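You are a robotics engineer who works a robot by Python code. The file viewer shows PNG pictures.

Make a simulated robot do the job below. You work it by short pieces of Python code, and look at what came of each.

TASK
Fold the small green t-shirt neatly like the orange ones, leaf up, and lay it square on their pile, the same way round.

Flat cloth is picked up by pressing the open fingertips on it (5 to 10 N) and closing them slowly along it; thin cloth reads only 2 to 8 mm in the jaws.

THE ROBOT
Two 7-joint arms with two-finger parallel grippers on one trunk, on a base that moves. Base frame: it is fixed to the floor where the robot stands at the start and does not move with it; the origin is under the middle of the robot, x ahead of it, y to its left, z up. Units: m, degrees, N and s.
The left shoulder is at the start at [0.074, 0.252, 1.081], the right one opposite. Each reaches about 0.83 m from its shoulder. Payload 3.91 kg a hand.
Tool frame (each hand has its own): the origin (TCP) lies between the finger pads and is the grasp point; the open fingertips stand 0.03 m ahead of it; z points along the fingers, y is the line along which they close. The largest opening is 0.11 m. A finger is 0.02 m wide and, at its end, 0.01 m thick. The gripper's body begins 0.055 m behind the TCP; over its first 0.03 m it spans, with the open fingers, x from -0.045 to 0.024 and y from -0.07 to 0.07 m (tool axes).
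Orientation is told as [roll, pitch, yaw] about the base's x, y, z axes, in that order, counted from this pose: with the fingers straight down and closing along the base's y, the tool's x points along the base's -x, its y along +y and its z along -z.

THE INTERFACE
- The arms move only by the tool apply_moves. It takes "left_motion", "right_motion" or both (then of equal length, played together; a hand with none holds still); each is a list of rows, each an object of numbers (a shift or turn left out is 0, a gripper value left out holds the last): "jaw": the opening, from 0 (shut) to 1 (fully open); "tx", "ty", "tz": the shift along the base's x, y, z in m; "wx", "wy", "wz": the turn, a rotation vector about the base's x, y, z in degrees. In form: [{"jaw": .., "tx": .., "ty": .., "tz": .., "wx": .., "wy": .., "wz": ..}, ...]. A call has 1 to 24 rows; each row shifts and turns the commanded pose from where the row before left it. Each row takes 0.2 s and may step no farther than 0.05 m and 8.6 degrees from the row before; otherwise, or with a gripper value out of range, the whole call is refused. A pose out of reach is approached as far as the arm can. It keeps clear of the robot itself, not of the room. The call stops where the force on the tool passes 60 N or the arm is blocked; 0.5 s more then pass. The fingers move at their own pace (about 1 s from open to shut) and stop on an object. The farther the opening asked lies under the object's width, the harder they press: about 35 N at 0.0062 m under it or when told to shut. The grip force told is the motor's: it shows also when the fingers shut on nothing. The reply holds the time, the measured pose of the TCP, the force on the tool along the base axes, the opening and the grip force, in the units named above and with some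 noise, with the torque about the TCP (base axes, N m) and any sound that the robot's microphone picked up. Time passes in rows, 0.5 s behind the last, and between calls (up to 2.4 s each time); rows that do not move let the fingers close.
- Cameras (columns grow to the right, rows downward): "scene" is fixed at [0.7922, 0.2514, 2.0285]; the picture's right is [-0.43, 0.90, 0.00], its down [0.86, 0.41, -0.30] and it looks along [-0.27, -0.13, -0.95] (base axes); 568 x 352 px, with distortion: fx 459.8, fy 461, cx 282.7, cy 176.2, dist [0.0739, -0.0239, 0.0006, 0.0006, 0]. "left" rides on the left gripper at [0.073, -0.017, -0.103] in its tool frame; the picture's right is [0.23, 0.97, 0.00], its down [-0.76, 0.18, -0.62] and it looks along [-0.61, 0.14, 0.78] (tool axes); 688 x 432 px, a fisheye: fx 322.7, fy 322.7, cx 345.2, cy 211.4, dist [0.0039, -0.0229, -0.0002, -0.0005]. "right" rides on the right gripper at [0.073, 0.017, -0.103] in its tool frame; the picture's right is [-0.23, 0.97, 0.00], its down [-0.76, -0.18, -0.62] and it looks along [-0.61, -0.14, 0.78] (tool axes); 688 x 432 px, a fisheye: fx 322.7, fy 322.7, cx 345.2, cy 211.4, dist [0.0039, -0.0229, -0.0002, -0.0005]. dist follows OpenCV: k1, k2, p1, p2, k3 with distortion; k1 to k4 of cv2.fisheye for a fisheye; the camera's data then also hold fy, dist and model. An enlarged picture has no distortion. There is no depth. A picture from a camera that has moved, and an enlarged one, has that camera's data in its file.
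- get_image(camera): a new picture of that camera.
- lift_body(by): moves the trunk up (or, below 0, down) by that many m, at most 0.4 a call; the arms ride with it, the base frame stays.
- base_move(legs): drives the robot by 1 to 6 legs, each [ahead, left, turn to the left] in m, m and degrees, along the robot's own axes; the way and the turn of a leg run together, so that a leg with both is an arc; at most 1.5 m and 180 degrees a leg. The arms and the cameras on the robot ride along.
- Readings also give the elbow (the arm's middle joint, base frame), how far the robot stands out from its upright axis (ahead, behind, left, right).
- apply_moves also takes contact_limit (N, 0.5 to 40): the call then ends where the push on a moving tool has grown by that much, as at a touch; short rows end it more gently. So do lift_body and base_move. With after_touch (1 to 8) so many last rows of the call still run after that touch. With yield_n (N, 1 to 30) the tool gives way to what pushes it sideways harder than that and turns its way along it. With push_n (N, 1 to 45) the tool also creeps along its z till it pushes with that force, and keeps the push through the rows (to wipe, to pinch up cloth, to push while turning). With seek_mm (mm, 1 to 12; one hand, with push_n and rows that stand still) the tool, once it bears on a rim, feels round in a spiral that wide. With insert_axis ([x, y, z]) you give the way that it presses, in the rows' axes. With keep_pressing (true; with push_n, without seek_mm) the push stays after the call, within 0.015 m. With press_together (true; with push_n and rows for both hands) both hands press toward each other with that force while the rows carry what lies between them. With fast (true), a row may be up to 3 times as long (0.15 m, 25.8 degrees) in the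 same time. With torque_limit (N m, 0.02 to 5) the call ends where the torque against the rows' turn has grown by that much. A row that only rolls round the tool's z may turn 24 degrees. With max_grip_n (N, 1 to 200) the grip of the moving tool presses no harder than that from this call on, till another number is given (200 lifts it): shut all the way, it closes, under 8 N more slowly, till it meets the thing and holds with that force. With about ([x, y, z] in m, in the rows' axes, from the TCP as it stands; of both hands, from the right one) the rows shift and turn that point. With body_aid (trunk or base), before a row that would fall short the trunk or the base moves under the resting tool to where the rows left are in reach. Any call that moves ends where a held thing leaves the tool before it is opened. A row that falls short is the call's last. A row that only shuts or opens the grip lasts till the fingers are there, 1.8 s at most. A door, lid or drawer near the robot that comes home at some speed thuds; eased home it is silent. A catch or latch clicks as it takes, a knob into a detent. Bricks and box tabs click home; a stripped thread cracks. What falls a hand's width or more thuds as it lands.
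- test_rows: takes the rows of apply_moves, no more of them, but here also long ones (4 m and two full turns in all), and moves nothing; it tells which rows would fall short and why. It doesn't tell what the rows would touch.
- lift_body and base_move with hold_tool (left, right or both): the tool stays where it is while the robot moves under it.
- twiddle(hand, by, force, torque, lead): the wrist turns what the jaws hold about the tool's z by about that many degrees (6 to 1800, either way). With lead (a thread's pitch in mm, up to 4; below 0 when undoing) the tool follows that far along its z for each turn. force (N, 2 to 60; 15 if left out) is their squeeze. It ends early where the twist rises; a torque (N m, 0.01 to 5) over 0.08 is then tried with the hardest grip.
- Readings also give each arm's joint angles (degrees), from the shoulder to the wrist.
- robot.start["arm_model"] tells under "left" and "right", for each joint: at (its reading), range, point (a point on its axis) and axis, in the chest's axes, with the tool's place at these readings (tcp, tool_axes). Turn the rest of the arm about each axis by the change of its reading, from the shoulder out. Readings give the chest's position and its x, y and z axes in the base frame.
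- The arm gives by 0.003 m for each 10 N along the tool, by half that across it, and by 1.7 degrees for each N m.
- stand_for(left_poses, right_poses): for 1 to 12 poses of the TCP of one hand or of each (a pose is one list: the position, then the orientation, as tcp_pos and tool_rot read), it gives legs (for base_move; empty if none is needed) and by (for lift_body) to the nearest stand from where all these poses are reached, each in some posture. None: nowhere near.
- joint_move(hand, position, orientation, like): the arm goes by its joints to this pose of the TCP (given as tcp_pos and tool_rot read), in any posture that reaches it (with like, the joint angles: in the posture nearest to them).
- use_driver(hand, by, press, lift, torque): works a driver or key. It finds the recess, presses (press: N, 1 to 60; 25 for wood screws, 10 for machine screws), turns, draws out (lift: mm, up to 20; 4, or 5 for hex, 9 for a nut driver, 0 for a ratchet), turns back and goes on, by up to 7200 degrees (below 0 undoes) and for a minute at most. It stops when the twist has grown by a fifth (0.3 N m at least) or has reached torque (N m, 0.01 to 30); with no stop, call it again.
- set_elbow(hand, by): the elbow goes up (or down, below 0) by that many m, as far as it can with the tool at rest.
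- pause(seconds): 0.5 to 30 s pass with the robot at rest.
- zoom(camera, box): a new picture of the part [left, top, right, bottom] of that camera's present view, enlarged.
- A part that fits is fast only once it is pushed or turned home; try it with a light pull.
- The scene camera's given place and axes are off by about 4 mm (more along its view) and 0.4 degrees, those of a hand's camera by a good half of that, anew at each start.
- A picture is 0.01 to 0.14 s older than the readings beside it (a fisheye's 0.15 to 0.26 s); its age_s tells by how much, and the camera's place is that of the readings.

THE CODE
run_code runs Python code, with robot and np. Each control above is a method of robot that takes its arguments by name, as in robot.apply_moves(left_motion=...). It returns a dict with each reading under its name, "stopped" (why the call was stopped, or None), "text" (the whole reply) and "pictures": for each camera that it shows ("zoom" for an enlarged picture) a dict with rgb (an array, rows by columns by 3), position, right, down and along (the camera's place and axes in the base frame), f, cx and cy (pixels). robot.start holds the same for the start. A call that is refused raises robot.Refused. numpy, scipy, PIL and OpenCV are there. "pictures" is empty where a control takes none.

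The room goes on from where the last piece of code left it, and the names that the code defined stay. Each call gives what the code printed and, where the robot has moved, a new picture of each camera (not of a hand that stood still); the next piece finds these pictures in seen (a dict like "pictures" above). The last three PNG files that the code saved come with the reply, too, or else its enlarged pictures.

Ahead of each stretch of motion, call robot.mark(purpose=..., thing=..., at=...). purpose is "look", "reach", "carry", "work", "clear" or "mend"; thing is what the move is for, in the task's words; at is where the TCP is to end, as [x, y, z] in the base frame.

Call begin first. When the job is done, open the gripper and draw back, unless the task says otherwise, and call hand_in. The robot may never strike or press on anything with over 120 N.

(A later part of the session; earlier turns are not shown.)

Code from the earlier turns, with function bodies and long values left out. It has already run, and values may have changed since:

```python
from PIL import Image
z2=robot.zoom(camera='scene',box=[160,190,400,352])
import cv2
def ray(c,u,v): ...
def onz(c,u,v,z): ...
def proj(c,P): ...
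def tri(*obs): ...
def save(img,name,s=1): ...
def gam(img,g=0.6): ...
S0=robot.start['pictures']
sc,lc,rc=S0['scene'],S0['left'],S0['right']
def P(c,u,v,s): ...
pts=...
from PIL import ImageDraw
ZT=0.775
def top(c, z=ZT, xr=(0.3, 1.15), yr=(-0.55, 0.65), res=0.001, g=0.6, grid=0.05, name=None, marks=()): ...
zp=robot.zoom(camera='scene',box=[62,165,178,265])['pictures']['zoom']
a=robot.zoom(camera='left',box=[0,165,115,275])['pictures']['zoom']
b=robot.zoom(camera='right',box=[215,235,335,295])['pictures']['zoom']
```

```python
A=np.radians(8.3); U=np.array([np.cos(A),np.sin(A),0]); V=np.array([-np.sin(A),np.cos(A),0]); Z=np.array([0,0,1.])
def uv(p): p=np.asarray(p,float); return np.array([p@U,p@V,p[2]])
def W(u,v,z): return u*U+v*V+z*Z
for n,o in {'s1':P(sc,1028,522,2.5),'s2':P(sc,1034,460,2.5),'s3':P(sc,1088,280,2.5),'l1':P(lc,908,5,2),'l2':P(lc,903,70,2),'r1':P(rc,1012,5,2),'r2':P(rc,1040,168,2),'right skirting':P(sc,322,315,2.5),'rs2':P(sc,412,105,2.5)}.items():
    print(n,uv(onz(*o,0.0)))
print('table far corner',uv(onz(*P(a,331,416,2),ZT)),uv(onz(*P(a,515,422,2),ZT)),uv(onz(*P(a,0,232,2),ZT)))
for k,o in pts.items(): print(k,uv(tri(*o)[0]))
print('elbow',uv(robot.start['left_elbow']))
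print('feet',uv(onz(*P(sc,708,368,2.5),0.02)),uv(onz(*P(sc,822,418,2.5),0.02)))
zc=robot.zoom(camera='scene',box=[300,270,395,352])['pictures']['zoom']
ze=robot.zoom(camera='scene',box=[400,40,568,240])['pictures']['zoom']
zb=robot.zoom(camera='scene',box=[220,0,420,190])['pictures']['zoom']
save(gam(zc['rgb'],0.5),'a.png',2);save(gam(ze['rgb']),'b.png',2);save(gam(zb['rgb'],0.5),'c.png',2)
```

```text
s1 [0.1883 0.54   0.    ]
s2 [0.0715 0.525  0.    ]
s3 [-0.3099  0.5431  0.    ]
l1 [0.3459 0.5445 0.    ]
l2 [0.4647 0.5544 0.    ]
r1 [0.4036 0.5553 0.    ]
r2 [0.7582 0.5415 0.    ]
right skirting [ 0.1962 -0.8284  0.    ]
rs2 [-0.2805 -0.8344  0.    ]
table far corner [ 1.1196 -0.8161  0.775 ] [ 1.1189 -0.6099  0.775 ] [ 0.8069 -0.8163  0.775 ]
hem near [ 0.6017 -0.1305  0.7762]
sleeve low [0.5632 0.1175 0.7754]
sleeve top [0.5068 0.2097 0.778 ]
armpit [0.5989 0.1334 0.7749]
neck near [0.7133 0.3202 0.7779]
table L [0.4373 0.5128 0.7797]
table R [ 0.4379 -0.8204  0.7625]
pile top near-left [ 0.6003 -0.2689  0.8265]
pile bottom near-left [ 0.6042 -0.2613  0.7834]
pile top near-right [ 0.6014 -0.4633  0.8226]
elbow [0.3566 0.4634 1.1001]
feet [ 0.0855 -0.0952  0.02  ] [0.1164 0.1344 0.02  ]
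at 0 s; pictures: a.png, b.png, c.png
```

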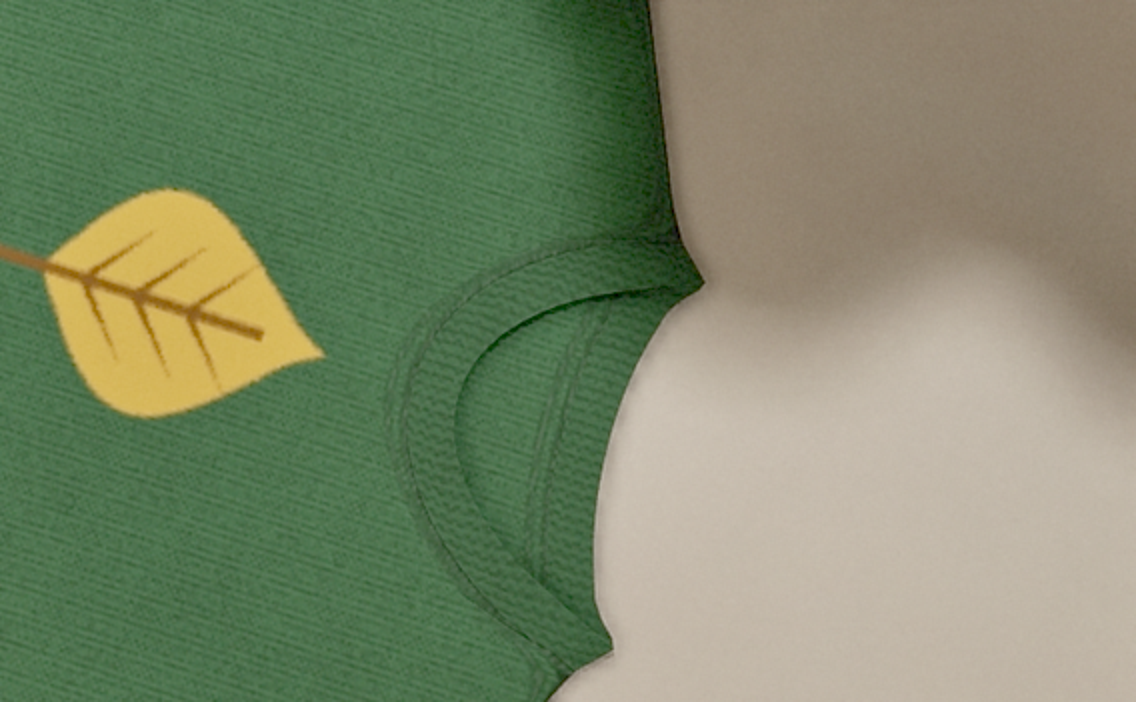

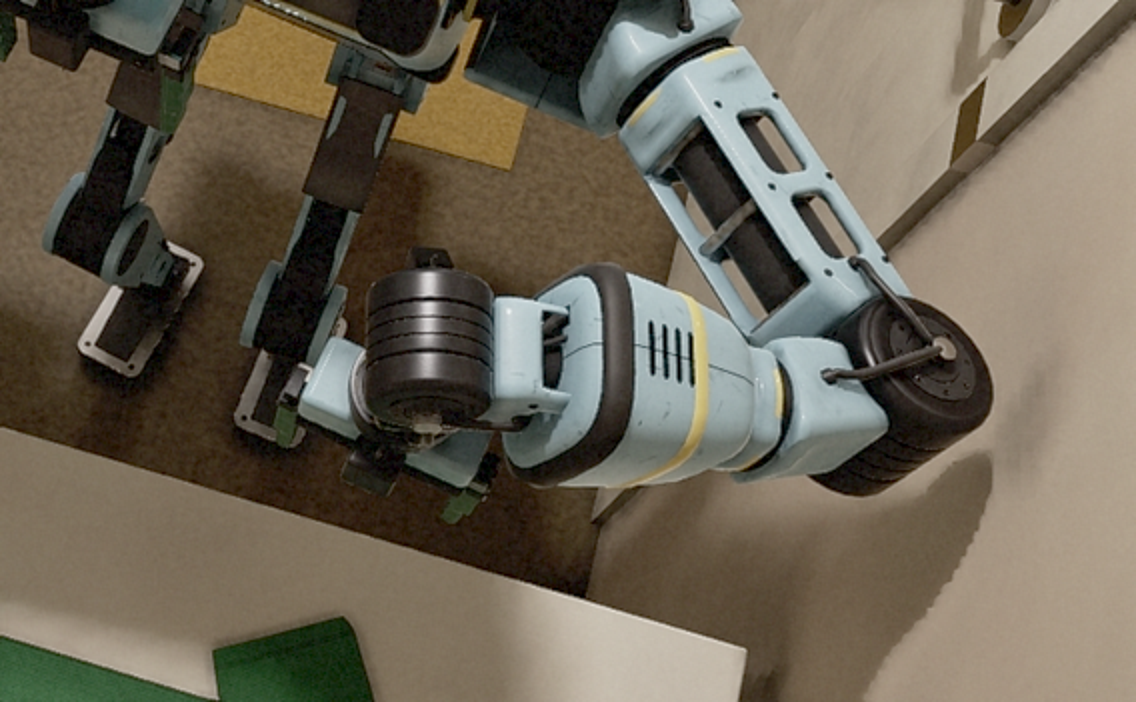

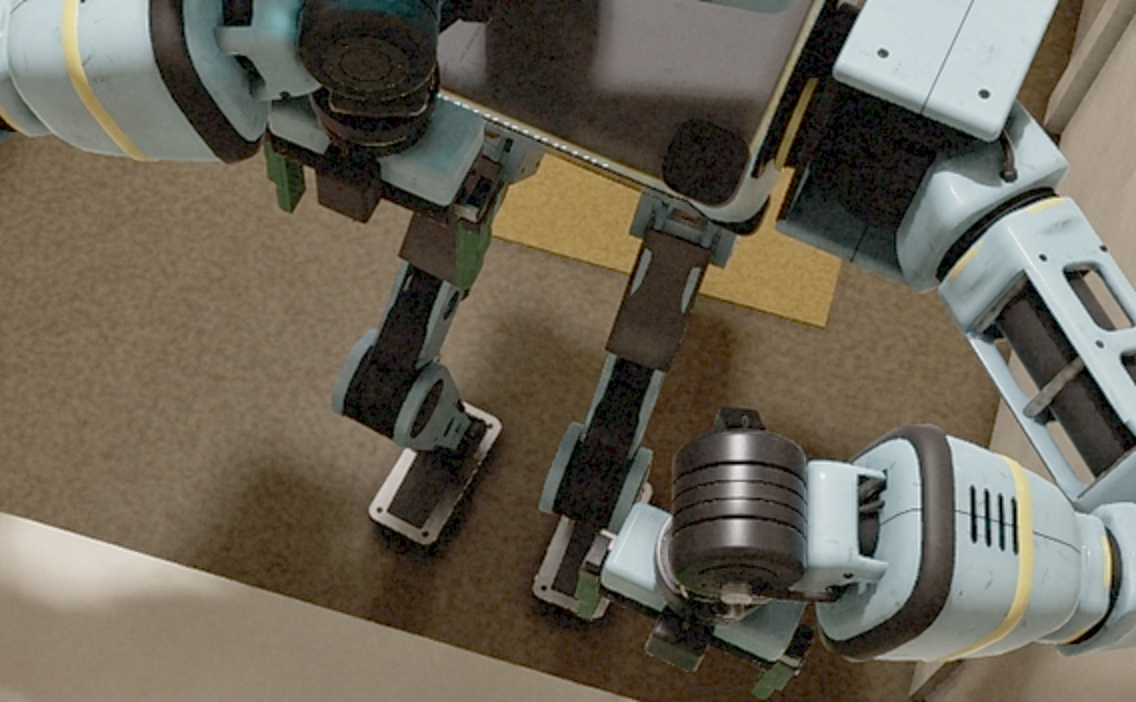

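```python
from scipy.spatial.transform import Rotation as Rot, Slerp
from scipy.optimize import least_squares
AM=robot.start['arm_model']
R0=np.diag([-1.,1,-1])
def rpy2R(r): return Rot.from_euler('xyz',r,degrees=True).as_matrix()@R0
def R2rpy(R): return Rot.from_matrix(R@R0.T).as_euler('xyz',degrees=True)
def fk(h,q):
    m=AM[h]; R=np.eye(3); t=np.zeros(3); ps=[]
    for i in range(7):
        p=np.array(m['point'][i]); ax=np.array(m['axis'][i]); ax=ax/np.linalg.norm(ax)
        ps.append(R@p+t)
        Ri=Rot.from_rotvec(ax*np.radians(q[i]-m['at'][i])).as_matrix()
        t=R@(p-Ri@p)+t; R=R@Ri
    return R@np.array(m['tcp'])+t, R@np.array(m['tool_axes']).T, ps
CH_R=np.array(robot.start['chest axes']).T; CH_P=np.array(robot.start['chest position'])
def chest(u,v,hd=8.3,dz=0):
    Rz=Rot.from_euler('z',hd,degrees=True).as_matrix()
    return W(u,v,0)+Rz@CH_P+dz*Z, Rz@CH_R
def ik(h,p,R,ch,q0,wq=0.002):
    cp,cR=ch; pl=cR.T@(p-cp); Rl=cR.T@R; rg=np.array(AM[h]['range'])
    def f(q):
        a,b,_=fk(h,q)
        return np.r_[(a-pl)*100,Rot.from_matrix(b@Rl.T).as_rotvec()*20,wq*(q-q0)]
    s=least_squares(f,np.clip(q0,rg[:,0]+3.1,rg[:,1]-3.1),bounds=(rg[:,0]+3,rg[:,1]-3))
    a,b,ps=fk(h,s.x)
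    return s.x,np.linalg.norm(a-pl),np.degrees(np.linalg.norm(Rot.from_matrix(b@Rl.T).as_rotvec())),uv(cR@ps[3]+cp)
def ori(yaw=0,tu=0,tv=0):
    # yaw in the table frame; tu: fingers lean toward +u; tv: fingers lean toward +v
    return Rot.from_rotvec(-V*np.radians(tu)+U*np.radians(tv)).as_matrix()@Rot.from_euler('z',8.3+yaw,degrees=True).as_matrix()@R0
for h in ('left','right'):
    p,R,ps=fk(h,robot.start[h+'_joint angles']); print(CH_R@p+CH_P,R2rpy(CH_R@R),CH_R@ps[3]+CH_P)
print(ori(0,30)[:,2],ori(0,0,30)[:,2])
def chain(h,poses,ch):
    q=np.array(robot.start[h+'_joint angles'],float)
    for n,(u,v,z),o in poses:
        q,e,er,el=ik(h,W(u,v,z),ori(*o),ch,q)
        print(h,n,np.round(q),'err',round(e,4),round(er,1),'elbow',np.round(el,3))
ch=chest(0.22,-0.08)
for yl in (-90,90):
  chain('left',[('mid',(0.7,0.27,0.95),(yl/2,0,0)),('pinch',(0.857,0.275,0.805),(yl,0,0)),('high',(0.9,0.25,1.17),(yl,30,0)),('lay',(0.50,0.23,0.81),(yl,40,0)),('sleeve',(0.83,0.16,0.805),(yl,0,0)),('sl end',(0.52,0.16,0.82),(yl,0,0))],ch)
for yl in (-90,90):
  chain('right',[('mid',(0.6,-0.12,0.95),(yl/2,0,0)),('pinch',(0.857,-0.118,0.805),(yl,0,0)),('high',(0.9,-0.14,1.17),(yl,30,0)),('lay',(0.50,-0.16,0.81),(yl,40,0)),('hem',(0.75,-0.16,0.805),(yl,0,0)),('hem end',(0.6,-0.16,0.82),(yl,0,0))],ch)
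print(robot.stand_for(left_poses=[list(W(0.857,0.275,0.805))+list(R2rpy(ori(-90)))],right_poses=[list(W(0.857,-0.118,0.805))+list(R2rpy(ori(90)))])['text'])
```

```text
[0.4203 0.251  1.0095] [-0.0023  0.184  -0.3161] [0.2856 0.5099 1.0996]
[ 0.2998 -0.017   1.1205] [ 0.0686  0.3979 -0.3409] [ 0.3849 -0.2917  1.1965]
[ 0.4948  0.0722 -0.866 ] [-0.0722  0.4948 -0.866 ]
left mid [ 117.   64.  -74.  109.   92. -102.   -0.] err 0.0 0.0 elbow [0.465 0.459 1.076]
left pinch [109.  40. -83.  62.  82. -85. -68.] err 0.0 0.0 elbow [0.563 0.363 1.026]
left high [140.  37. -74.  63.  78. -94. -65.] err 0.0 0.0 elbow [0.559 0.351 1.178]
left lay [ 114.  105. -137.  141.  -10.  -23.   -3.] err 0.0766 16.6 elbow [0.223 0.498 1.067]
left sleeve [117.  35. -98.  76.  89. -79. -49.] err 0.0 0.0 elbow [0.584 0.337 1.053]
left sl end [ 114.   62. -100.  141.   80.  -83.  -10.] err 0.0185 4.9 elbow [0.474 0.452 1.053]
left mid [ 117.   64.  -75.  109.   92. -102.   89.] err 0.0 0.0 elbow [0.464 0.459 1.077]
left pinch [108.  40. -81.  62.  81. -86. 112.] err 0.0 0.0 elbow [0.562 0.363 1.022]
left high [139.  37. -72.  64.  77. -94. 114.] err 0.0 0.0 elbow [0.561 0.35  1.174]
left lay [ 121.  108. -142.  141.   -4.  -23.  169.] err 0.0766 16.6 elbow [0.21  0.495 1.057]
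left sleeve [ 119.   34. -102.   76.   92.  -77.  131.] err 0.0 0.0 elbow [0.585 0.335 1.064]
left sl end [108.  62. -93. 141.  79. -87. 169.] err 0.0185 4.9 elbow [0.469 0.453 1.037]
right mid [123.  21. -81. 119. -83.  97. -37.] err 0.0 0.0 elbow [ 0.614 -0.426  1.098]
right pinch [113.   3. -91.  49. -95.  84. -44.] err 0.0 0.0 elbow [ 0.624 -0.318  1.032]
right high [145.   6. -83.  52. -99.  91. -45.] err 0.0 0.0 elbow [ 0.599 -0.338  1.217]
right lay [ 117.   -3. -123.  141. -134.  112.   61.] err 0.0265 6.1 elbow [ 0.623 -0.29   1.04 ]
right hem [112.  23. -92.  90. -98.  84. -22.] err 0.0 0.0 elbow [ 0.609 -0.432  1.03 ]
right hem end [ 111.   29.  -93.  123. -102.   88.    4.] err 0.0 0.0 elbow [ 0.594 -0.468  1.027]
right mid [ 121.   21.  -78.  119.  -85.  100. -126.] err 0.0 0.0 elbow [ 0.616 -0.423  1.083]
right pinch [ 143.   -1. -144.   88.  -92.   33. -169.] err 0.0393 26.5 elbow [ 0.612 -0.311  1.181]
right high [ 167.   12. -125.   90. -101.   53. -169.] err 0.0461 29.7 elbow [ 0.536 -0.376  1.306]
right lay [ 140.  -20. -131.  141. -123.   88. -101.] err 0.0265 6.1 elbow [ 0.59  -0.197  1.159]
right hem [ 149.    5. -144.  106.  -91.   35. -169.] err 0.024 16.2 elbow [ 0.6   -0.346  1.215]
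right hem end [ 142.   19. -125.  124.  -90.   56. -169.] err 0.0032 1.9 elbow [ 0.602 -0.416  1.18 ]
legs: [[0.3, 0.15, 0.0]]
by: 0.0
at 0 s; pictures: scene
```

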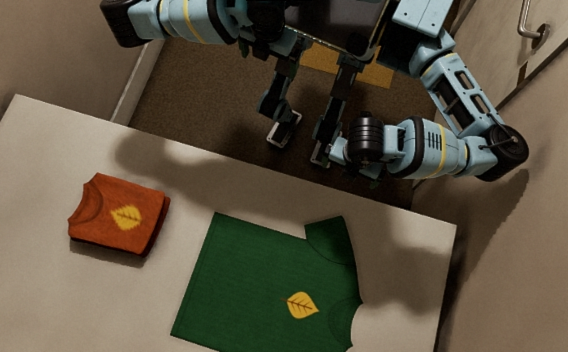

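```python
def chain(h,poses,ch):
    q=np.array(robot.start[h+'_joint angles'],float); p0=None
    for n,(u,v,z),o in poses:
        p1=np.array([u,v,z]); o1=np.array(o,float)
        if p0 is not None:
            for s in (0.25,0.5,0.75):
                q,_,_,_=ik(h,W(*(p0+(p1-p0)*s)),ori(*(o0+(o1-o0)*s)),ch,q)
        q,e,er,el=ik(h,W(u,v,z),ori(*o),ch,q); p0,o0=p1,o1
        print(h,n.ljust(8),np.round(q),'err',round(e,4),round(er,1),'elbow',np.round(el,3))
for b in [(0.215,-0.11,11.3)]:
  ch=chest(*b); print(b)
  chain('left',[('mid',(0.7,0.2,0.95),(-30,0,0)),('pinch',(0.857,0.275,0.805),(-90,0,0)),('high',(0.93,0.275,1.17),(-90,35,0)),('lay',(0.56,0.275,0.81),(-90,20,0)),('sleeve',(0.885,0.19,0.805),(-90,0,0)),('sl end',(0.59,0.19,0.82),(-90,15,0)),('sh far',(0.72,0.28,0.805),(0,-15,0)),('sh end',(0.72,-0.12,0.82),(0,-15,0))],ch)
  chain('right',[('mid',(0.6,-0.12,0.95),(-30,0,0)),('pinch',(0.857,-0.118,0.805),(-90,0,0)),('high',(0.93,-0.118,1.17),(-90,35,0)),('lay',(0.56,-0.118,0.81),(-90,20,0)),('hem',(0.8,-0.118,0.805),(-90,0,0)),('hem end',(0.67,-0.118,0.82),(-90,15,0)),('sh near',(0.58,0.28,0.805),(0,15,0)),('sh end',(0.58,-0.12,0.82),(0,15,0))],ch)
def topt(c,z=ZT,ur=(0.42,1.06),vr=(-0.52,0.42),res=0.0008,g=0.6,grid=0.05,name=None,marks=(),lines=()):
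    xs=np.arange(ur[1],ur[0],-res); ys=np.arange(vr[1],vr[0],-res)
    X,Y=np.meshgrid(xs,ys,indexing='ij')
    Pn=X.ravel()[:,None]*U+Y.ravel()[:,None]*V+z*Z
    q=proj(c,Pn).astype(np.float32).reshape(X.shape+(2,))
    raw=cv2.remap(np.ascontiguousarray(c['rgb']),q[...,0],q[...,1],cv2.INTER_CUBIC)
    im=Image.fromarray(gam(raw,g)); d=ImageDraw.Draw(im,'RGBA')
    f=lambda m:((vr[1]-m[1])/res,(ur[1]-m[0])/res)
    if grid:
        for x in np.arange(np.ceil(ur[0]/grid)*grid,ur[1],grid):
            r=(ur[1]-x)/res; d.line([(0,r),(im.width,r)],fill=(255,255,255,50)); d.text((2,r-10),f'{x:.2f}',fill=(0,60,255,255))
        for y in np.arange(np.ceil(vr[0]/grid)*grid,vr[1],grid):
            r=(vr[1]-y)/res; d.line([(r,0),(r,im.height)],fill=(255,255,255,50)); d.text((r+2,2),f'{y:.2f}',fill=(0,60,255,255))
    for m in marks:
        x,y=f(m); d.ellipse([x-3,y-3,x+3,y+3],outline=(255,0,0,255))
    for L in lines: d.line([f(m) for m in L],fill=(255,0,255,200))
    if name: im.save(name)
    return raw
def green(rgb):
    r=rgb.astype(float); return ((r[...,1]>r[...,0]*1.15+1)&(r[...,1]>r[...,2]*1.1))
def outline(c,z=ZT,eps=1.5,mask=green):
    m=cv2.morphologyEx(mask(cv2.GaussianBlur(np.ascontiguousarray(c['rgb']),(3,3),0)).astype(np.uint8),cv2.MORPH_OPEN,np.ones((3,3),np.uint8))
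    cs,_=cv2.findContours(m,cv2.RETR_EXTERNAL,cv2.CHAIN_APPROX_NONE); k=max(cs,key=cv2.contourArea)
    return np.array([uv(onz(c,*p[0],z))[:2] for p in cv2.approxPolyDP(k,eps,True)])
G0=z2['pictures']['zoom']
print(outline(G0,0.777))
topt(G0,0.777,ur=(0.45,1.0),vr=(-0.2,0.4),res=0.0006,grid=0.02,name='t1.png')
topt(zp,0.825,ur=(0.56,0.84),vr=(-0.52,-0.2),res=0.0004,grid=0.02,name='t2.png');
```

```text
(0.215, -0.11, 11.3)
left mid      [ 118.   54.  -75.  106.   91. -102.   19.] err 0.0 0.0 elbow [0.482 0.408 1.075]
left pinch    [110.  34. -83.  52.  82. -85. -75.] err 0.0 0.0 elbow [0.554 0.323 1.026]
left high     [139.  31. -74.  47.  76. -84. -79.] err 0.0 0.0 elbow [0.55  0.307 1.181]
left lay      [105.  91. -96. 141.  56. -64. -35.] err 0.0003 0.1 elbow [0.279 0.48  1.071]
left sleeve   [113.  22. -88.  43.  86. -83. -71.] err 0.0 0.0 elbow [0.587 0.259 1.034]
left sl end   [106.  71. -91. 139.  61. -78. -22.] err 0.0 0.0 elbow [0.391 0.457 1.044]
left sh far   [109.  52. -87.  83.  90. -96.  28.] err 0.0 0.0 elbow [0.488 0.399 1.033]
left sh end   [110.   1. -87.  68.  92. -95.  63.] err 0.0 0.0 elbow [0.604 0.14  1.018]
right mid      [123.  20. -81. 117. -84.  97. -49.] err 0.0 0.0 elbow [ 0.629 -0.424  1.097]
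right pinch    [112.   3. -89.  47. -97.  84. -42.] err 0.0 0.0 elbow [ 0.631 -0.325  1.029]
right high     [ 144.   -1.  -84.   40. -104.   86.  -47.] err 0.0 0.0 elbow [ 0.605 -0.307  1.211]
right lay      [ 113.   14. -103.  131. -123.   95.   32.] err 0.0 0.0 elbow [ 0.63  -0.393  1.028]
right hem      [113.  11. -92.  70. -97.  84. -28.] err 0.0 0.0 elbow [ 0.632 -0.375  1.03 ]
right hem end  [ 114.   20.  -96.  112. -115.   87.    8.] err 0.0 0.0 elbow [ 0.626 -0.425  1.036]
right sh near  [  99.  -20.  -90.   78. -128.   71.  -81.] err 0.0963 24.2 elbow [ 0.575 -0.201  0.969]
right sh end   [ 105.   18.  -91.  127. -120.  100.  -70.] err 0.0 0.0 elbow [ 0.618 -0.416  0.989]
[[ 0.6059 -0.1318]
 [ 0.9237 -0.1316]
 [ 0.9355 -0.1282]
 [ 0.9346 -0.0113]
 [ 0.9369  0.0032]
 [ 0.842   0.3057]
 [ 0.8314  0.3101]
 [ 0.823   0.3187]
 [ 0.8116  0.3108]
 [ 0.788   0.3045]
 [ 0.7685  0.303 ]
 [ 0.7389  0.3062]
 [ 0.7124  0.3177]
 [ 0.7036  0.3068]
 [ 0.6316  0.2792]
 [ 0.63    0.2762]
 [ 0.6214  0.2752]
 [ 0.5892  0.2591]
 [ 0.5236  0.2209]
 [ 0.5092  0.2065]
 [ 0.5625  0.1182]
 [ 0.5714  0.1196]
 [ 0.5977  0.1326]
 [ 0.6023  0.1262]
 [ 0.6025 -0.121 ]]
at 0 s; pictures: t1.png, t2.png
```

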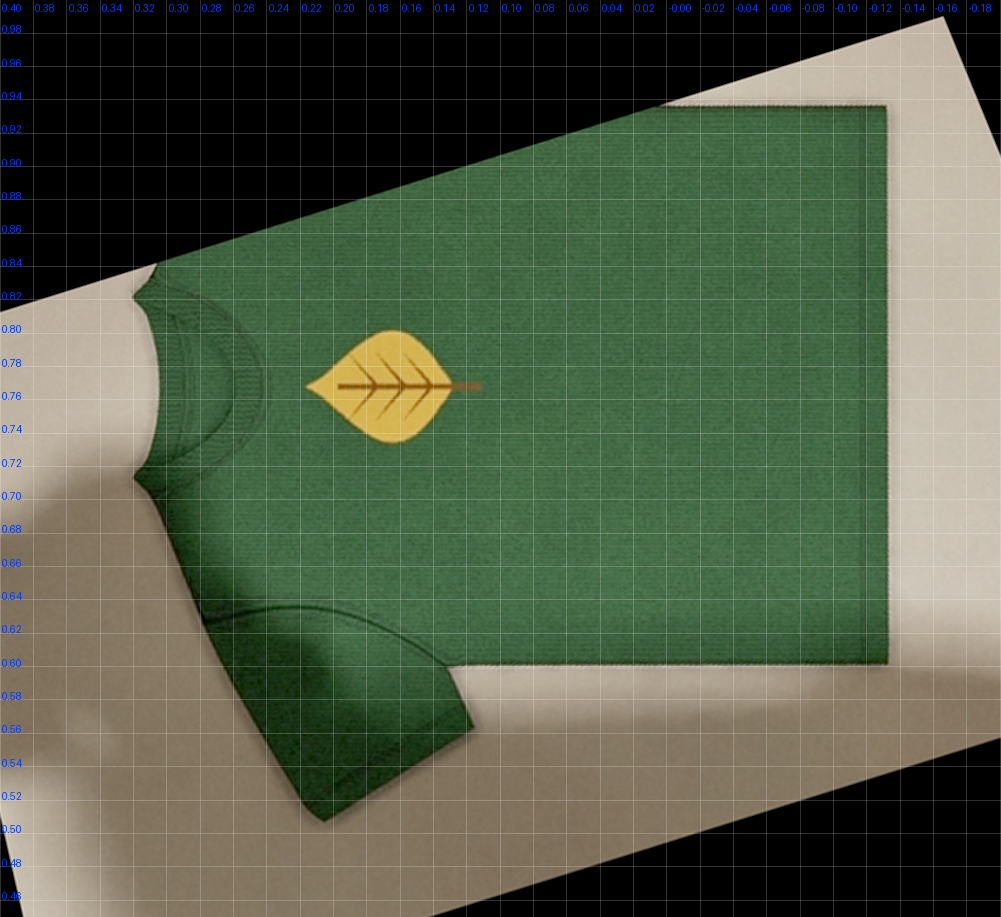

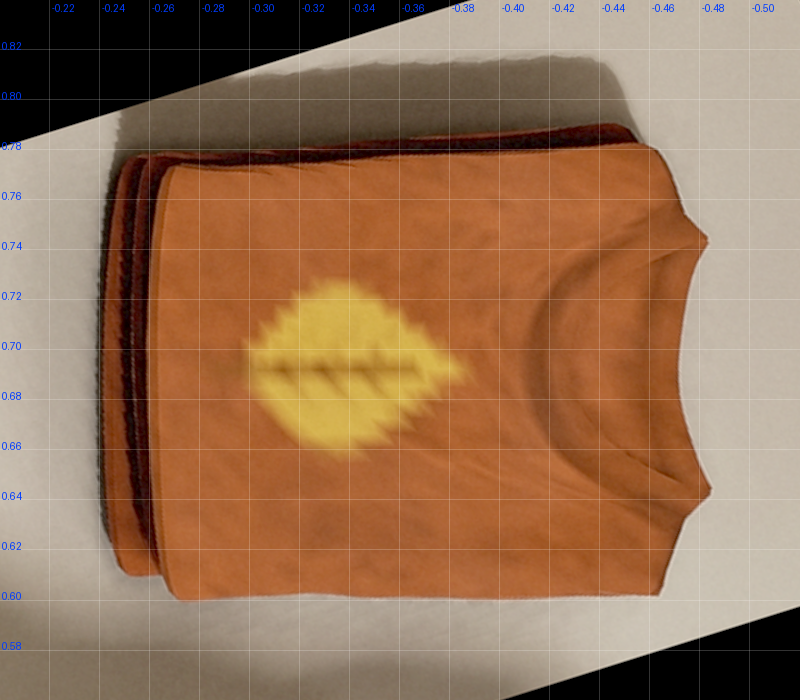

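```python
robot.mark(purpose='reach',thing='green t-shirt',at=[float(x) for x in W(0.858,0.275,0.805)])
r=robot.base_move(legs=[[0.241,-0.141,12.3]])
print(r['text'])
```

```text
time: 2.3
left_tcp_pos: [0.6129, 0.2172, 1.0097]
left_tool_rot: [0.1, 0.1, 11.7]
left_contact_force: [-0.2, -0.2, 0.1]
left_torque: [0.03, -0.02, 0.0]
left_grip_width: 0.1099
left_grip_force: 0.0
left_joint angles: [123.5, 55.4, -70.2, 121.3, 103.1, -107.8, 67.9]
left_elbow: [0.4269, 0.442, 1.1001]
right_tcp_pos: [0.5511, -0.0707, 1.1206]
right_tool_rot: [0.0, 0.4, 11.8]
right_contact_force: [0.0, -0.1, -0.1]
right_torque: [0.0, 0.0, 0.01]
right_grip_width: 0.1099
right_grip_force: 0.0
right_joint angles: [139.2, 11.4, -62.7, 114.0, -59.3, 108.7, -67.4]
right_elbow: [0.691, -0.3209, 1.1969]
trunk travel left (down, up): [-0.344, 0.17]
robot x, y, heading: [0.2527, -0.1153, 11.8]
stands out: [0.47, 0.31, 0.58, 0.36]
chest position: [0.31, -0.1043, 1.0909]
chest axes: [[0.8372, 0.1786, -0.5169], [-0.2085, 0.978, 0.0002], [0.5056, 0.1076, 0.856]]
at 2 s; pictures: scene, right, left
```

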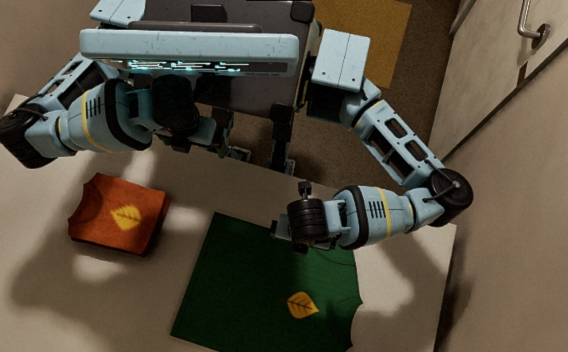

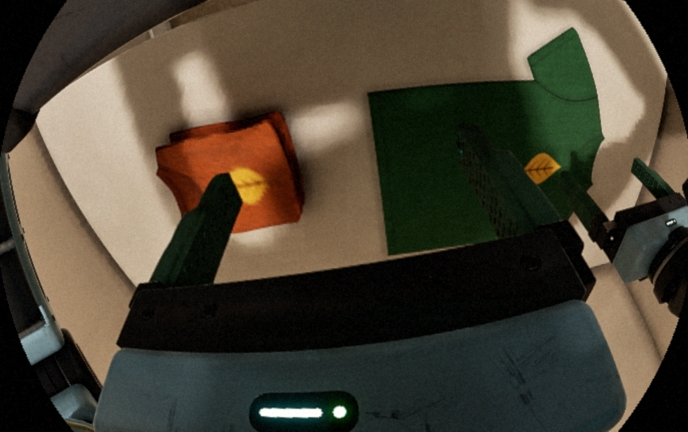

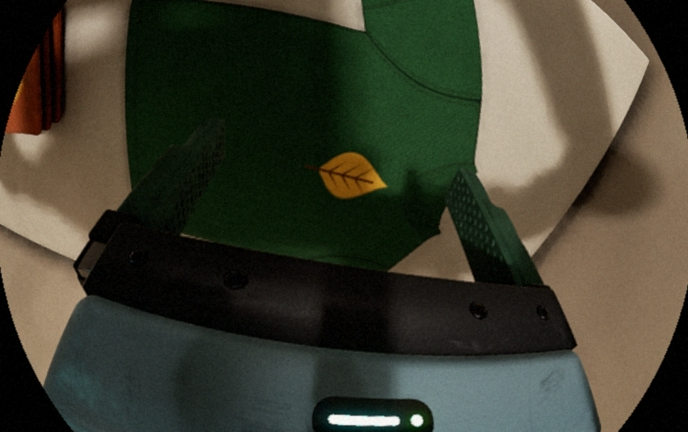

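```python
last=r
HS=('left','right')
def pose(h,rd=None):
    rd=rd or last
    return np.array(rd[h+'_tcp_pos'],float), rpy2R(rd[h+'_tool_rot'])
def show(rd):
    print('t',rd['time'],'stopped',rd['stopped'])
    for h in HS:
        if h+'_tcp_pos' not in rd: continue
        p,R=pose(h,rd)
        print(h,'uvz',uv(p),'zaxis',np.round(uv(R[:,2]),3),'yaxis',np.round(uv(R[:,1]),3),'F',np.round(uv(rd[h+'_contact_force']),1),'w',rd[h+'_grip_width'],'gf',rd[h+'_grip_force'],'\n   q',rd[h+'_joint angles'],'elbow',np.round(uv(rd[h+'_elbow']),3))
    known=('time','left_','right_','trunk','robot x','stands','chest')
    for l in rd['text'].split('\n'):
        if not l.startswith(known): print('  >',l)
    if 'chest position' in rd: print('chest',uv(rd['chest position']))
def rows_from(h,seq,start=None):
    # seq: list of (position in base frame, R, jaw or None)
    p,R=start or pose(h); out=[]
    for q,Q,j in seq:
        d=q-p; w=Rot.from_matrix(Q@R.T).as_rotvec(degrees=True)
        row=dict(tx=float(d[0]),ty=float(d[1]),tz=float(d[2]),wx=float(w[0]),wy=float(w[1]),wz=float(w[2]))
        if j is not None: row['jaw']=float(np.clip(j,0,1))
        out.append(row); p,R=q,Q
    return out
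def ease(n):
    s=np.arange(1,n+1)/n
    return 0.5*(3*s**2-2*s**3)+0.5*(0.5-0.5*np.cos(np.pi*s))*0+0.5*s
def bez(cp,s):
    cp=[np.array(c,float) for c in cp]
    while len(cp)>1: cp=[a+(b-a)*s for a,b in zip(cp,cp[1:])]
    return cp[0]
def curve(h,cps,R1,n,jaw=None,rot_end=1.0,rot_start=0.0,start=None):
    # Bezier from the present pose through control points (table frame), even in arc length
    p,R=start or pose(h); cp=[uv(p)]+[np.array(c,float) for c in cps]
    ss=np.linspace(0,1,200); Pn=np.array([bez(cp,s) for s in ss]); L=np.r_[0,np.cumsum(np.linalg.norm(np.diff(Pn,axis=0),axis=1))]+ss*1e-9
    sl=Slerp([0,1],Rot.from_matrix([R,R1 if R1 is not None else R])); seq=[]
    for e in ease(n):
        s=np.interp(e*L[-1],L,ss); k=np.clip((e-rot_start)/(rot_end-rot_start),0,1)
        seq.append((W(*bez(cp,s)),sl(k).as_matrix(),jaw))
    return seq
def kw(L=None,R=None):
    k={}
    if L is not None: k['left_motion']=rows_from('left',L)
    if R is not None: k['right_motion']=rows_from('right',R)
    return k
def test(L=None,R=None): print(robot.test_rows(**kw(L,R))['text'])
def go(L=None,R=None,quiet=False,**o):
    global last
    rd=robot.apply_moves(**kw(L,R),**o); last={**last,**rd}
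    if not quiet: show(rd)
    return rd
def mark(p,t,at): robot.mark(purpose=p,thing=t,at=[round(float(x),4) for x in W(*at)])
show(last)
OUT0=np.array([(0.601,-0.132),(0.935,-0.132),(0.935,0.132),(0.973,0.116),(1.029,0.206),(0.909,0.278),(0.832,0.308),(0.823,0.319),(0.768,0.304),(0.713,0.319),(0.704,0.308),(0.627,0.278),(0.507,0.206),(0.563,0.116),(0.601,0.132),(0.601,-0.132)])
topt(seen['left'],0.777,name='t1.png',lines=[OUT0],g=0.5);topt(seen['right'],0.777,name='t2.png',lines=[OUT0],g=0.5)
L=curve('left',[(0.84,0.27,0.98),(0.858,0.274,0.86)],ori(-90),16,jaw=0.045/0.11)
Rr=curve('right',[(0.84,-0.114,1.04),(0.858,-0.114,0.86)],ori(-90),16,jaw=0.045/0.11)
test(L,Rr)
```

```text
t 2.3 stopped None
left uvz [0.6378 0.1264 1.0097] zaxis [-0.002  0.002 -1.   ] yaxis [-0.059  0.998  0.002] F [-0.2 -0.2  0.1] w 0.1099 gf 0.0 
   q [123.5, 55.4, -70.2, 121.3, 103.1, -107.8, 67.9] elbow [0.486 0.376 1.1  ]
right uvz [ 0.5351 -0.1495  1.1206] zaxis [-0.007 -0.    -1.   ] yaxis [-0.061  0.998  0.   ] F [-0.  -0.1 -0.1] w 0.1099 gf 0.0 
   q [139.2, 11.4, -62.7, 114.0, -59.3, 108.7, -67.4] elbow [ 0.637 -0.417  1.197]
chest [ 0.2917 -0.148   1.0909]
every row is in reach
at 2 s; pictures: scene, t1.png, t2.png
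```

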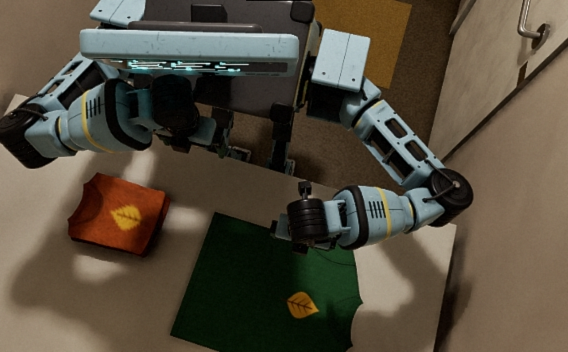

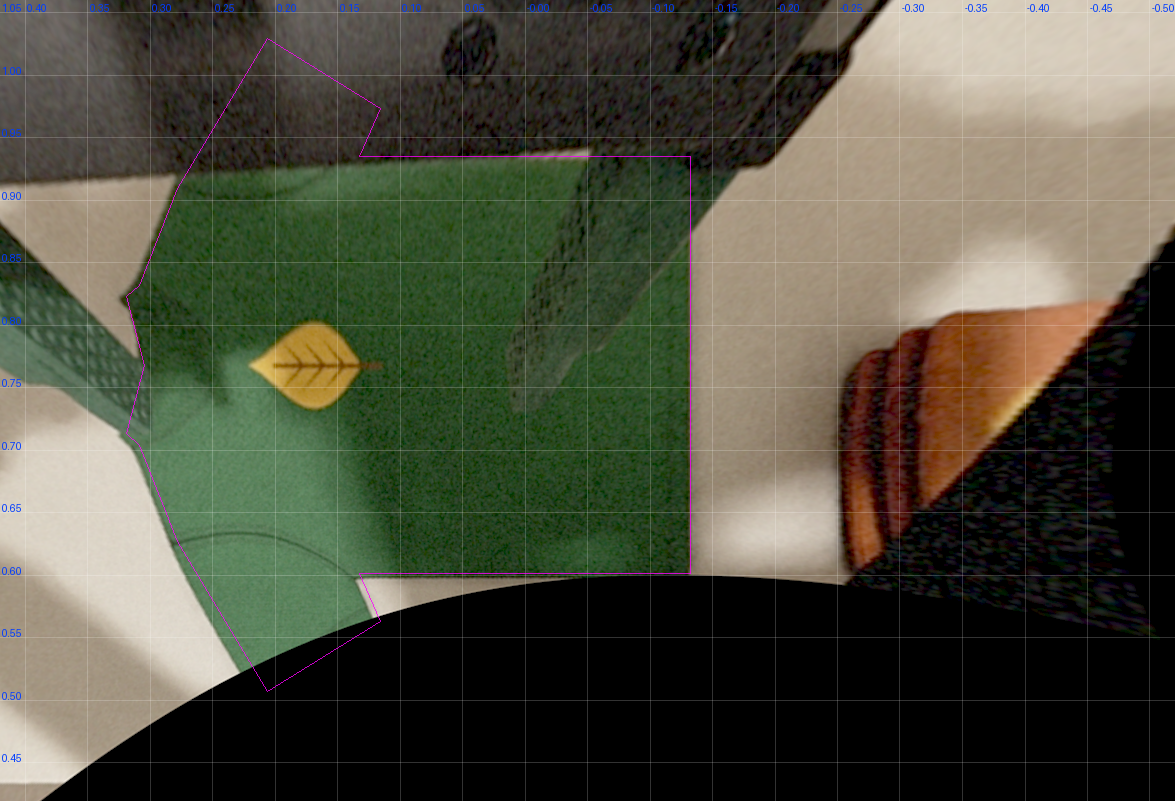

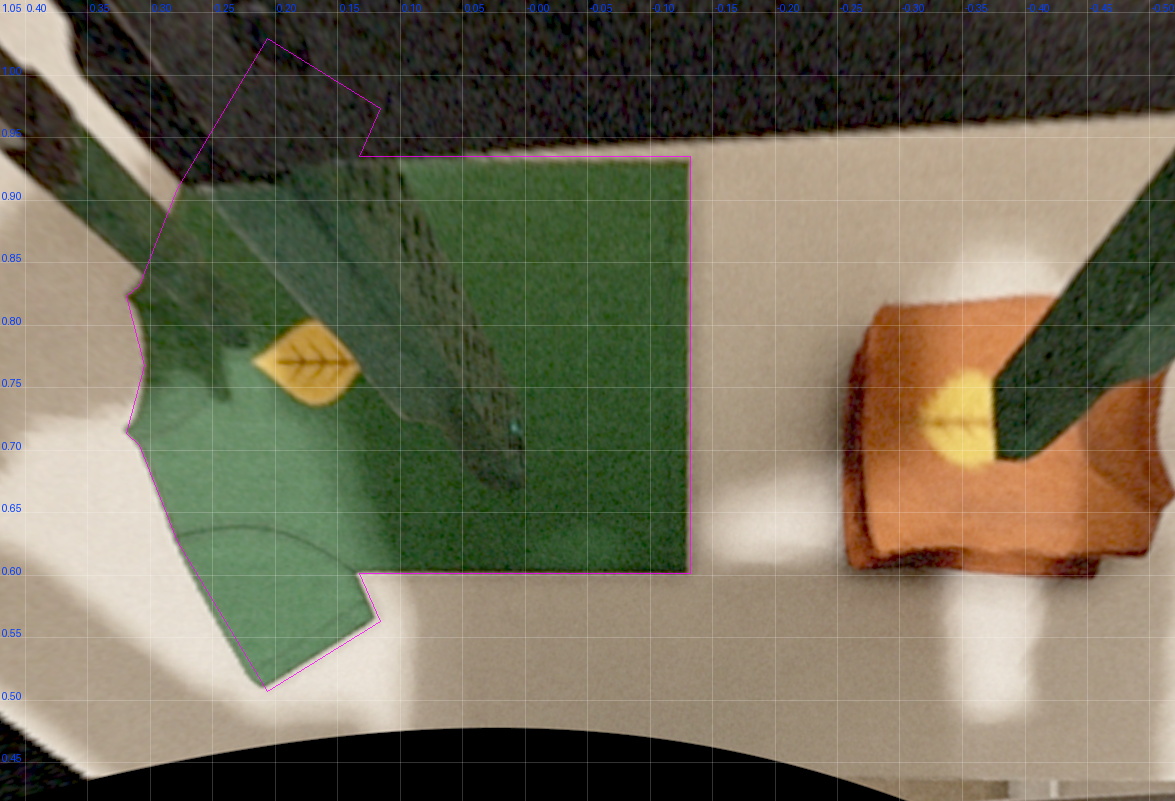

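```python
mark('reach','green t-shirt, far fold line at shoulder and hem',(0.858,0.277,0.805))
L=curve('left',[(0.85,0.275,0.96),(0.858,0.277,0.828)],ori(-90),16,jaw=0.048/0.11,rot_end=0.9)
Rr=curve('right',[(0.85,-0.114,1.0),(0.858,-0.114,0.828)],ori(-90),16,jaw=0.048/0.11,rot_end=0.9)
rd=go(L,Rr)
```

```text
t 6.0 stopped None
left uvz [0.8577 0.2769 0.8284] zaxis [ 0.  0. -1.] yaxis [ 1. -0.  0.] F [0.2 0.1 0.2] w 0.0479 gf 0.1 
   q [111.0, 39.5, -81.1, 55.6, 82.2, -87.6, -78.2] elbow [0.552 0.311 1.035]
right uvz [ 0.8576 -0.1141  0.8281] zaxis [ 0.002  0.002 -1.   ] yaxis [1.    0.003 0.002] F [-3.5  1.   0.2] w 0.0479 gf 0.2 
   q [118.4, -0.7, -98.2, 49.5, -86.8, 81.9, -36.2] elbow [ 0.654 -0.343  1.059]
  > left joints allow a turn about the tool's z of: [90.0, -250.0]
  > right joints allow a turn about the tool's z of: [210.0, -130.0]
chest [ 0.2915 -0.1479  1.0897]
at 6 s; pictures: scene, right, left
```

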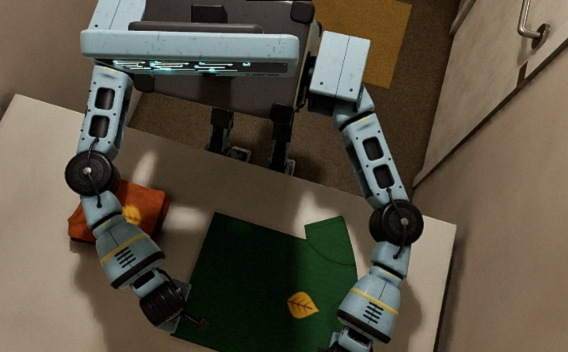

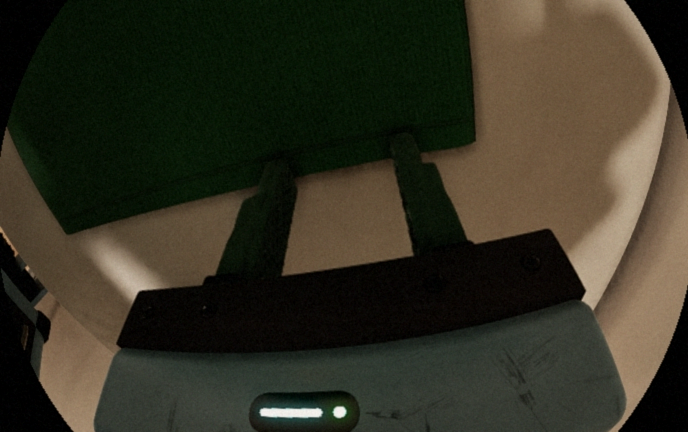

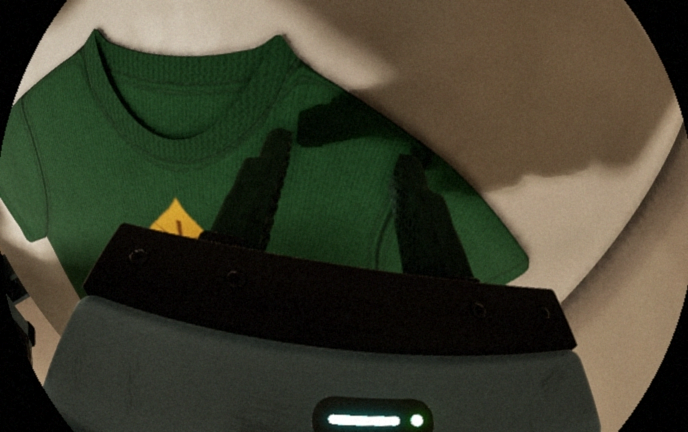

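```python
def tips(h,w=None,at=None):
    p,R=pose(h); w=w or last[h+'_grip_width']; out=[]
    for s in (-1,1):
        out.append([uv(p+R@np.array([a,s*(w/2+b),0.03]))[:2] for a,b in ((-.01,0),(.01,0),(.01,.01),(-.01,.01),(-.01,0))])
    return out
topt(seen['left'],0.778,ur=(0.66,1.06),vr=(0.1,0.38),res=0.0004,grid=0.02,name='t1.png',lines=[OUT0]+tips('left'),g=0.5)
topt(seen['right'],0.778,ur=(0.66,1.0),vr=(-0.2,0.0),res=0.0004,grid=0.02,name='t2.png',lines=[OUT0]+tips('right'),g=0.45)
a=robot.zoom(camera='left',box=[70,10,310,180])['pictures']['zoom']
save(gam(a['rgb'],0.5),'a.png',1.5)
```

```text
at 6 s; pictures: t1.png, t2.png, a.png
```

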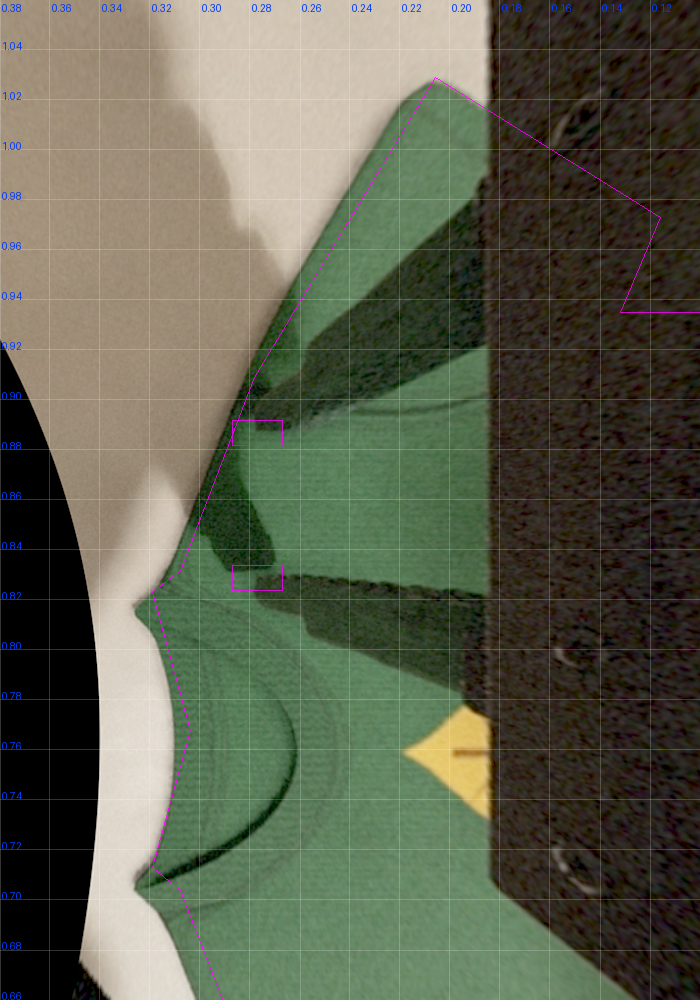

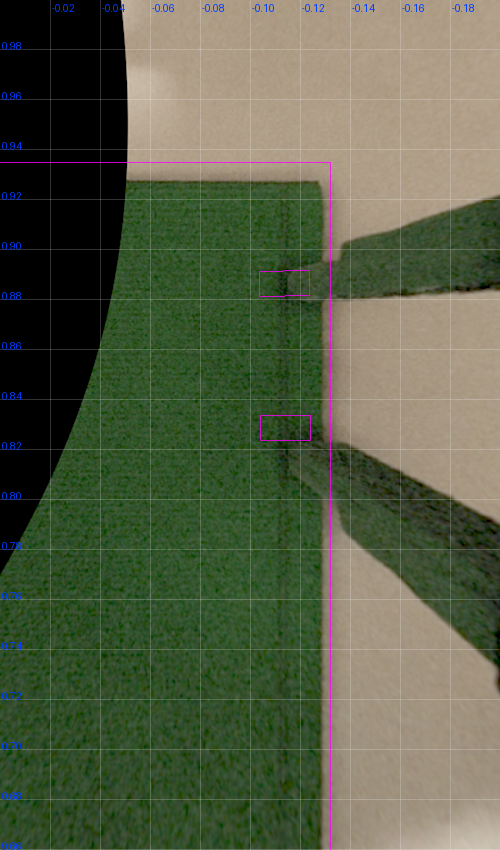

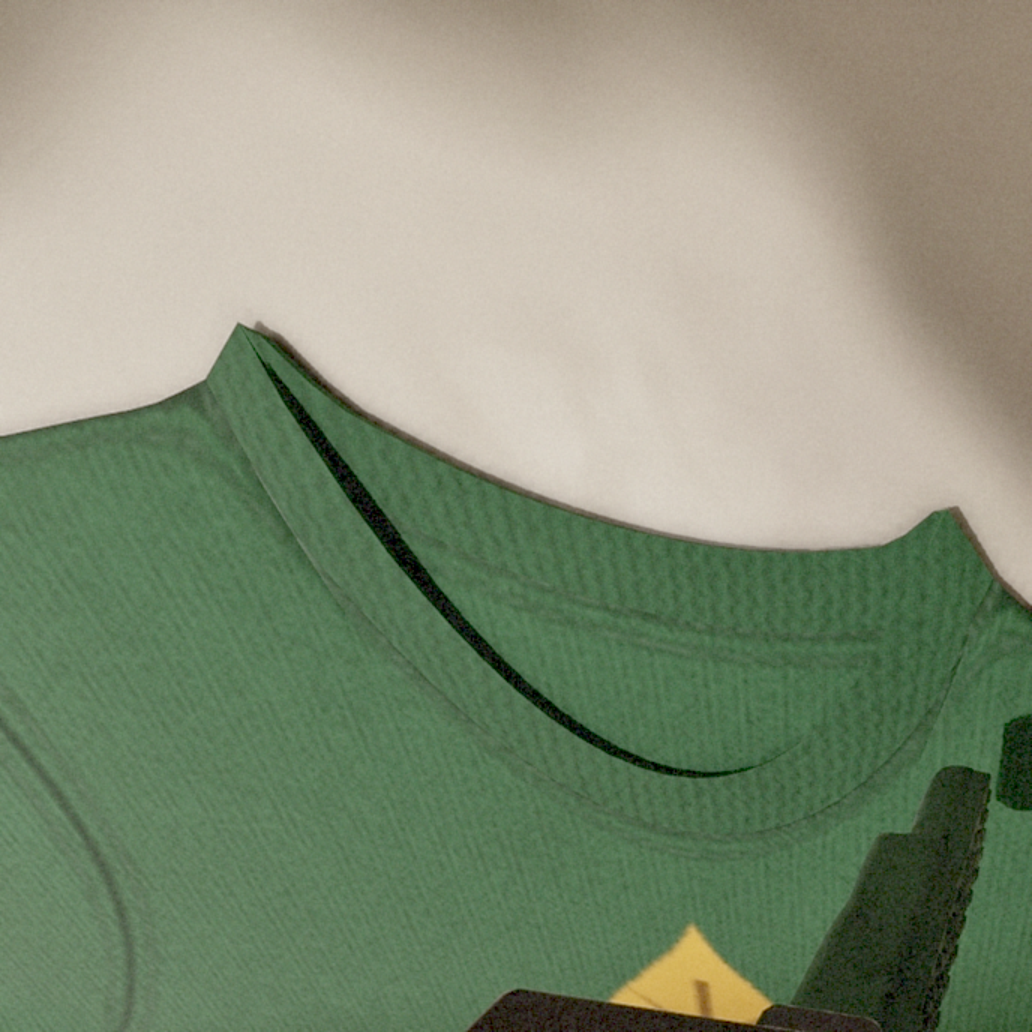

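```python
L=curve('left',[(0.852,0.278,0.820),(0.852,0.278,0.810)],ori(-90),4)
Rr=curve('right',[(0.851,-0.113,0.820),(0.851,-0.113,0.810)],ori(-90),4)
rd=go(L,Rr,contact_limit=4)
def raw(Lr=None,Rr=None,quiet=False,**o):
    global last
    k={}
    if Lr is not None: k['left_motion']=Lr
    if Rr is not None: k['right_motion']=Rr
    rd=robot.apply_moves(**k,**o); last={**last,**rd}
    if not quiet: show(rd)
    return rd
still=lambda n:[{'tx':0.0} for _ in range(n)]
rd=raw(still(5),still(5),push_n=7)
```

```text
t 7.7 stopped stopped in row 4 (left hand): the force on the tool changed by as much as was asked; the commanded pose now lies on the row's line, as far along as the tool got
left uvz [0.8519 0.2778 0.8112] zaxis [ 0.  0. -1.] yaxis [ 1. -0.  0.] F [0.  0.2 0.8] w 0.0479 gf 0.1 
   q [109.1, 40.4, -80.9, 57.0, 81.7, -86.0, -77.6] elbow [0.546 0.315 1.027]
right uvz [ 0.851  -0.1132  0.8108] zaxis [ 0.002  0.002 -1.   ] yaxis [ 1.    -0.005  0.002] F [ 0.1 -0.   0.1] w 0.0479 gf 0.0 
   q [117.0, -0.2, -98.9, 51.3, -87.7, 80.3, -34.3] elbow [ 0.654 -0.346  1.05 ]
  > left joints allow a turn about the tool's z of: [90.0, -250.0]
  > right joints allow a turn about the tool's z of: [200.0, -130.0]
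  > stopped in row 4 (left hand): the force on the tool changed by as much as was asked; the commanded pose now lies on the row's line, as far along as the tool got
chest [ 0.2915 -0.1479  1.0897]
t 8.8 stopped None
left uvz [0.8519 0.2782 0.8104] zaxis [ 0.  0. -1.] yaxis [ 1. -0.  0.] F [0.7 0.4 7. ] w 0.0479 gf 0.0 
   q [109.0, 40.3, -80.9, 56.7, 81.6, -85.9, -77.8] elbow [0.547 0.315 1.026]
right uvz [ 0.8509 -0.1131  0.8085] zaxis [ 0.002  0.003 -1.   ] yaxis [ 1.    -0.007  0.002] F [0.7 0.5 7.3] w 0.0479 gf 0.0 
   q [116.7, -0.4, -98.9, 50.7, -87.7, 80.1, -34.6] elbow [ 0.653 -0.345  1.049]
  > left joints allow a turn about the tool's z of: [90.0, -250.0]
  > right joints allow a turn about the tool's z of: [200.0, -130.0]
chest [ 0.2907 -0.1483  1.09  ]
at 9 s; pictures: scene, right, left
```

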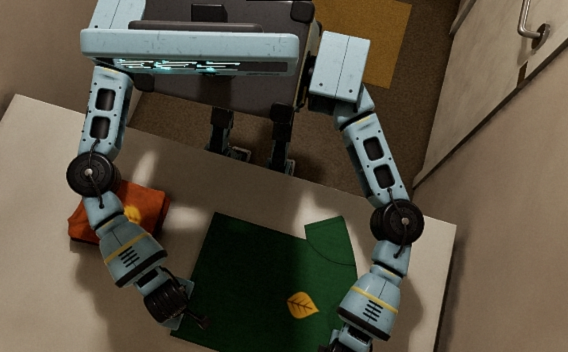

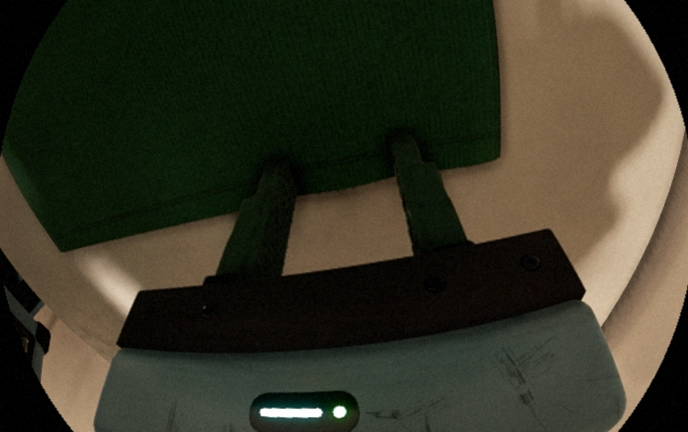

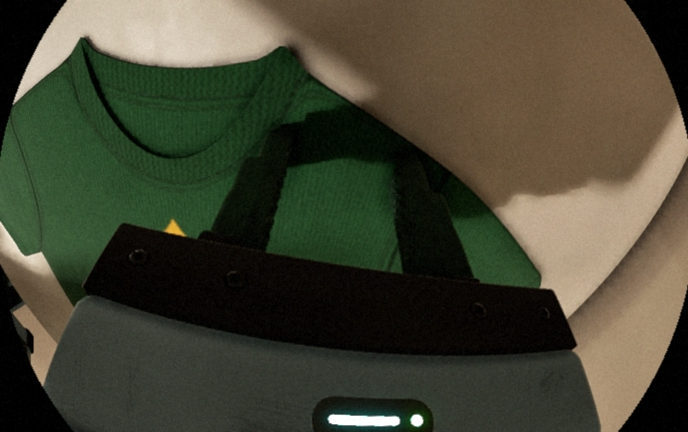

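```python
def closing(w0,n): return [{'jaw':float(max(0,w0*(1-(i+1)/n))/0.11)} for i in range(n)]
rd=raw(closing(0.048,10)+still(2),closing(0.048,10)+still(2),push_n=7)
def look(names=('left','right'),g=0.5,s=1.6):
    for n in names:
        c=robot.get_image(camera=n)['pictures'][n]; PIC[n]=c; save(gam(c['rgb'],g),n+'.png',s)
PIC={}
look()
```

```text
t 13.3 stopped stopped in row 9 (right hand): the held thing left the tool; the commanded pose is now the measured one
left uvz [0.8522 0.2778 0.8108] zaxis [-0.003  0.002 -1.   ] yaxis [ 1.     0.002 -0.003] F [-0.3 -0.3  1.6] w 0.0043 gf 18.6 
   q [109.0, 40.1, -80.7, 56.6, 81.4, -86.3, -77.7] elbow [0.548 0.313 1.026]
right uvz [ 0.8517 -0.1122  0.8089] zaxis [ 0.003 -0.002 -1.   ] yaxis [ 1.    -0.005  0.003] F [ 0.5 -0.1  2.1] w 0.0059 gf 3.7 
   q [116.8, -0.7, -99.0, 50.6, -87.9, 80.3, -34.5] elbow [ 0.653 -0.343  1.049]
  > left joints allow a turn about the tool's z of: [90.0, -250.0]
  > right joints allow a turn about the tool's z of: [200.0, -130.0]
  > stopped in row 9 (right hand): the held thing left the tool; the commanded pose is now the measured one
chest [ 0.2913 -0.1481  1.0898]
at 14 s; pictures: scene, right, left, left.png, right.png
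```

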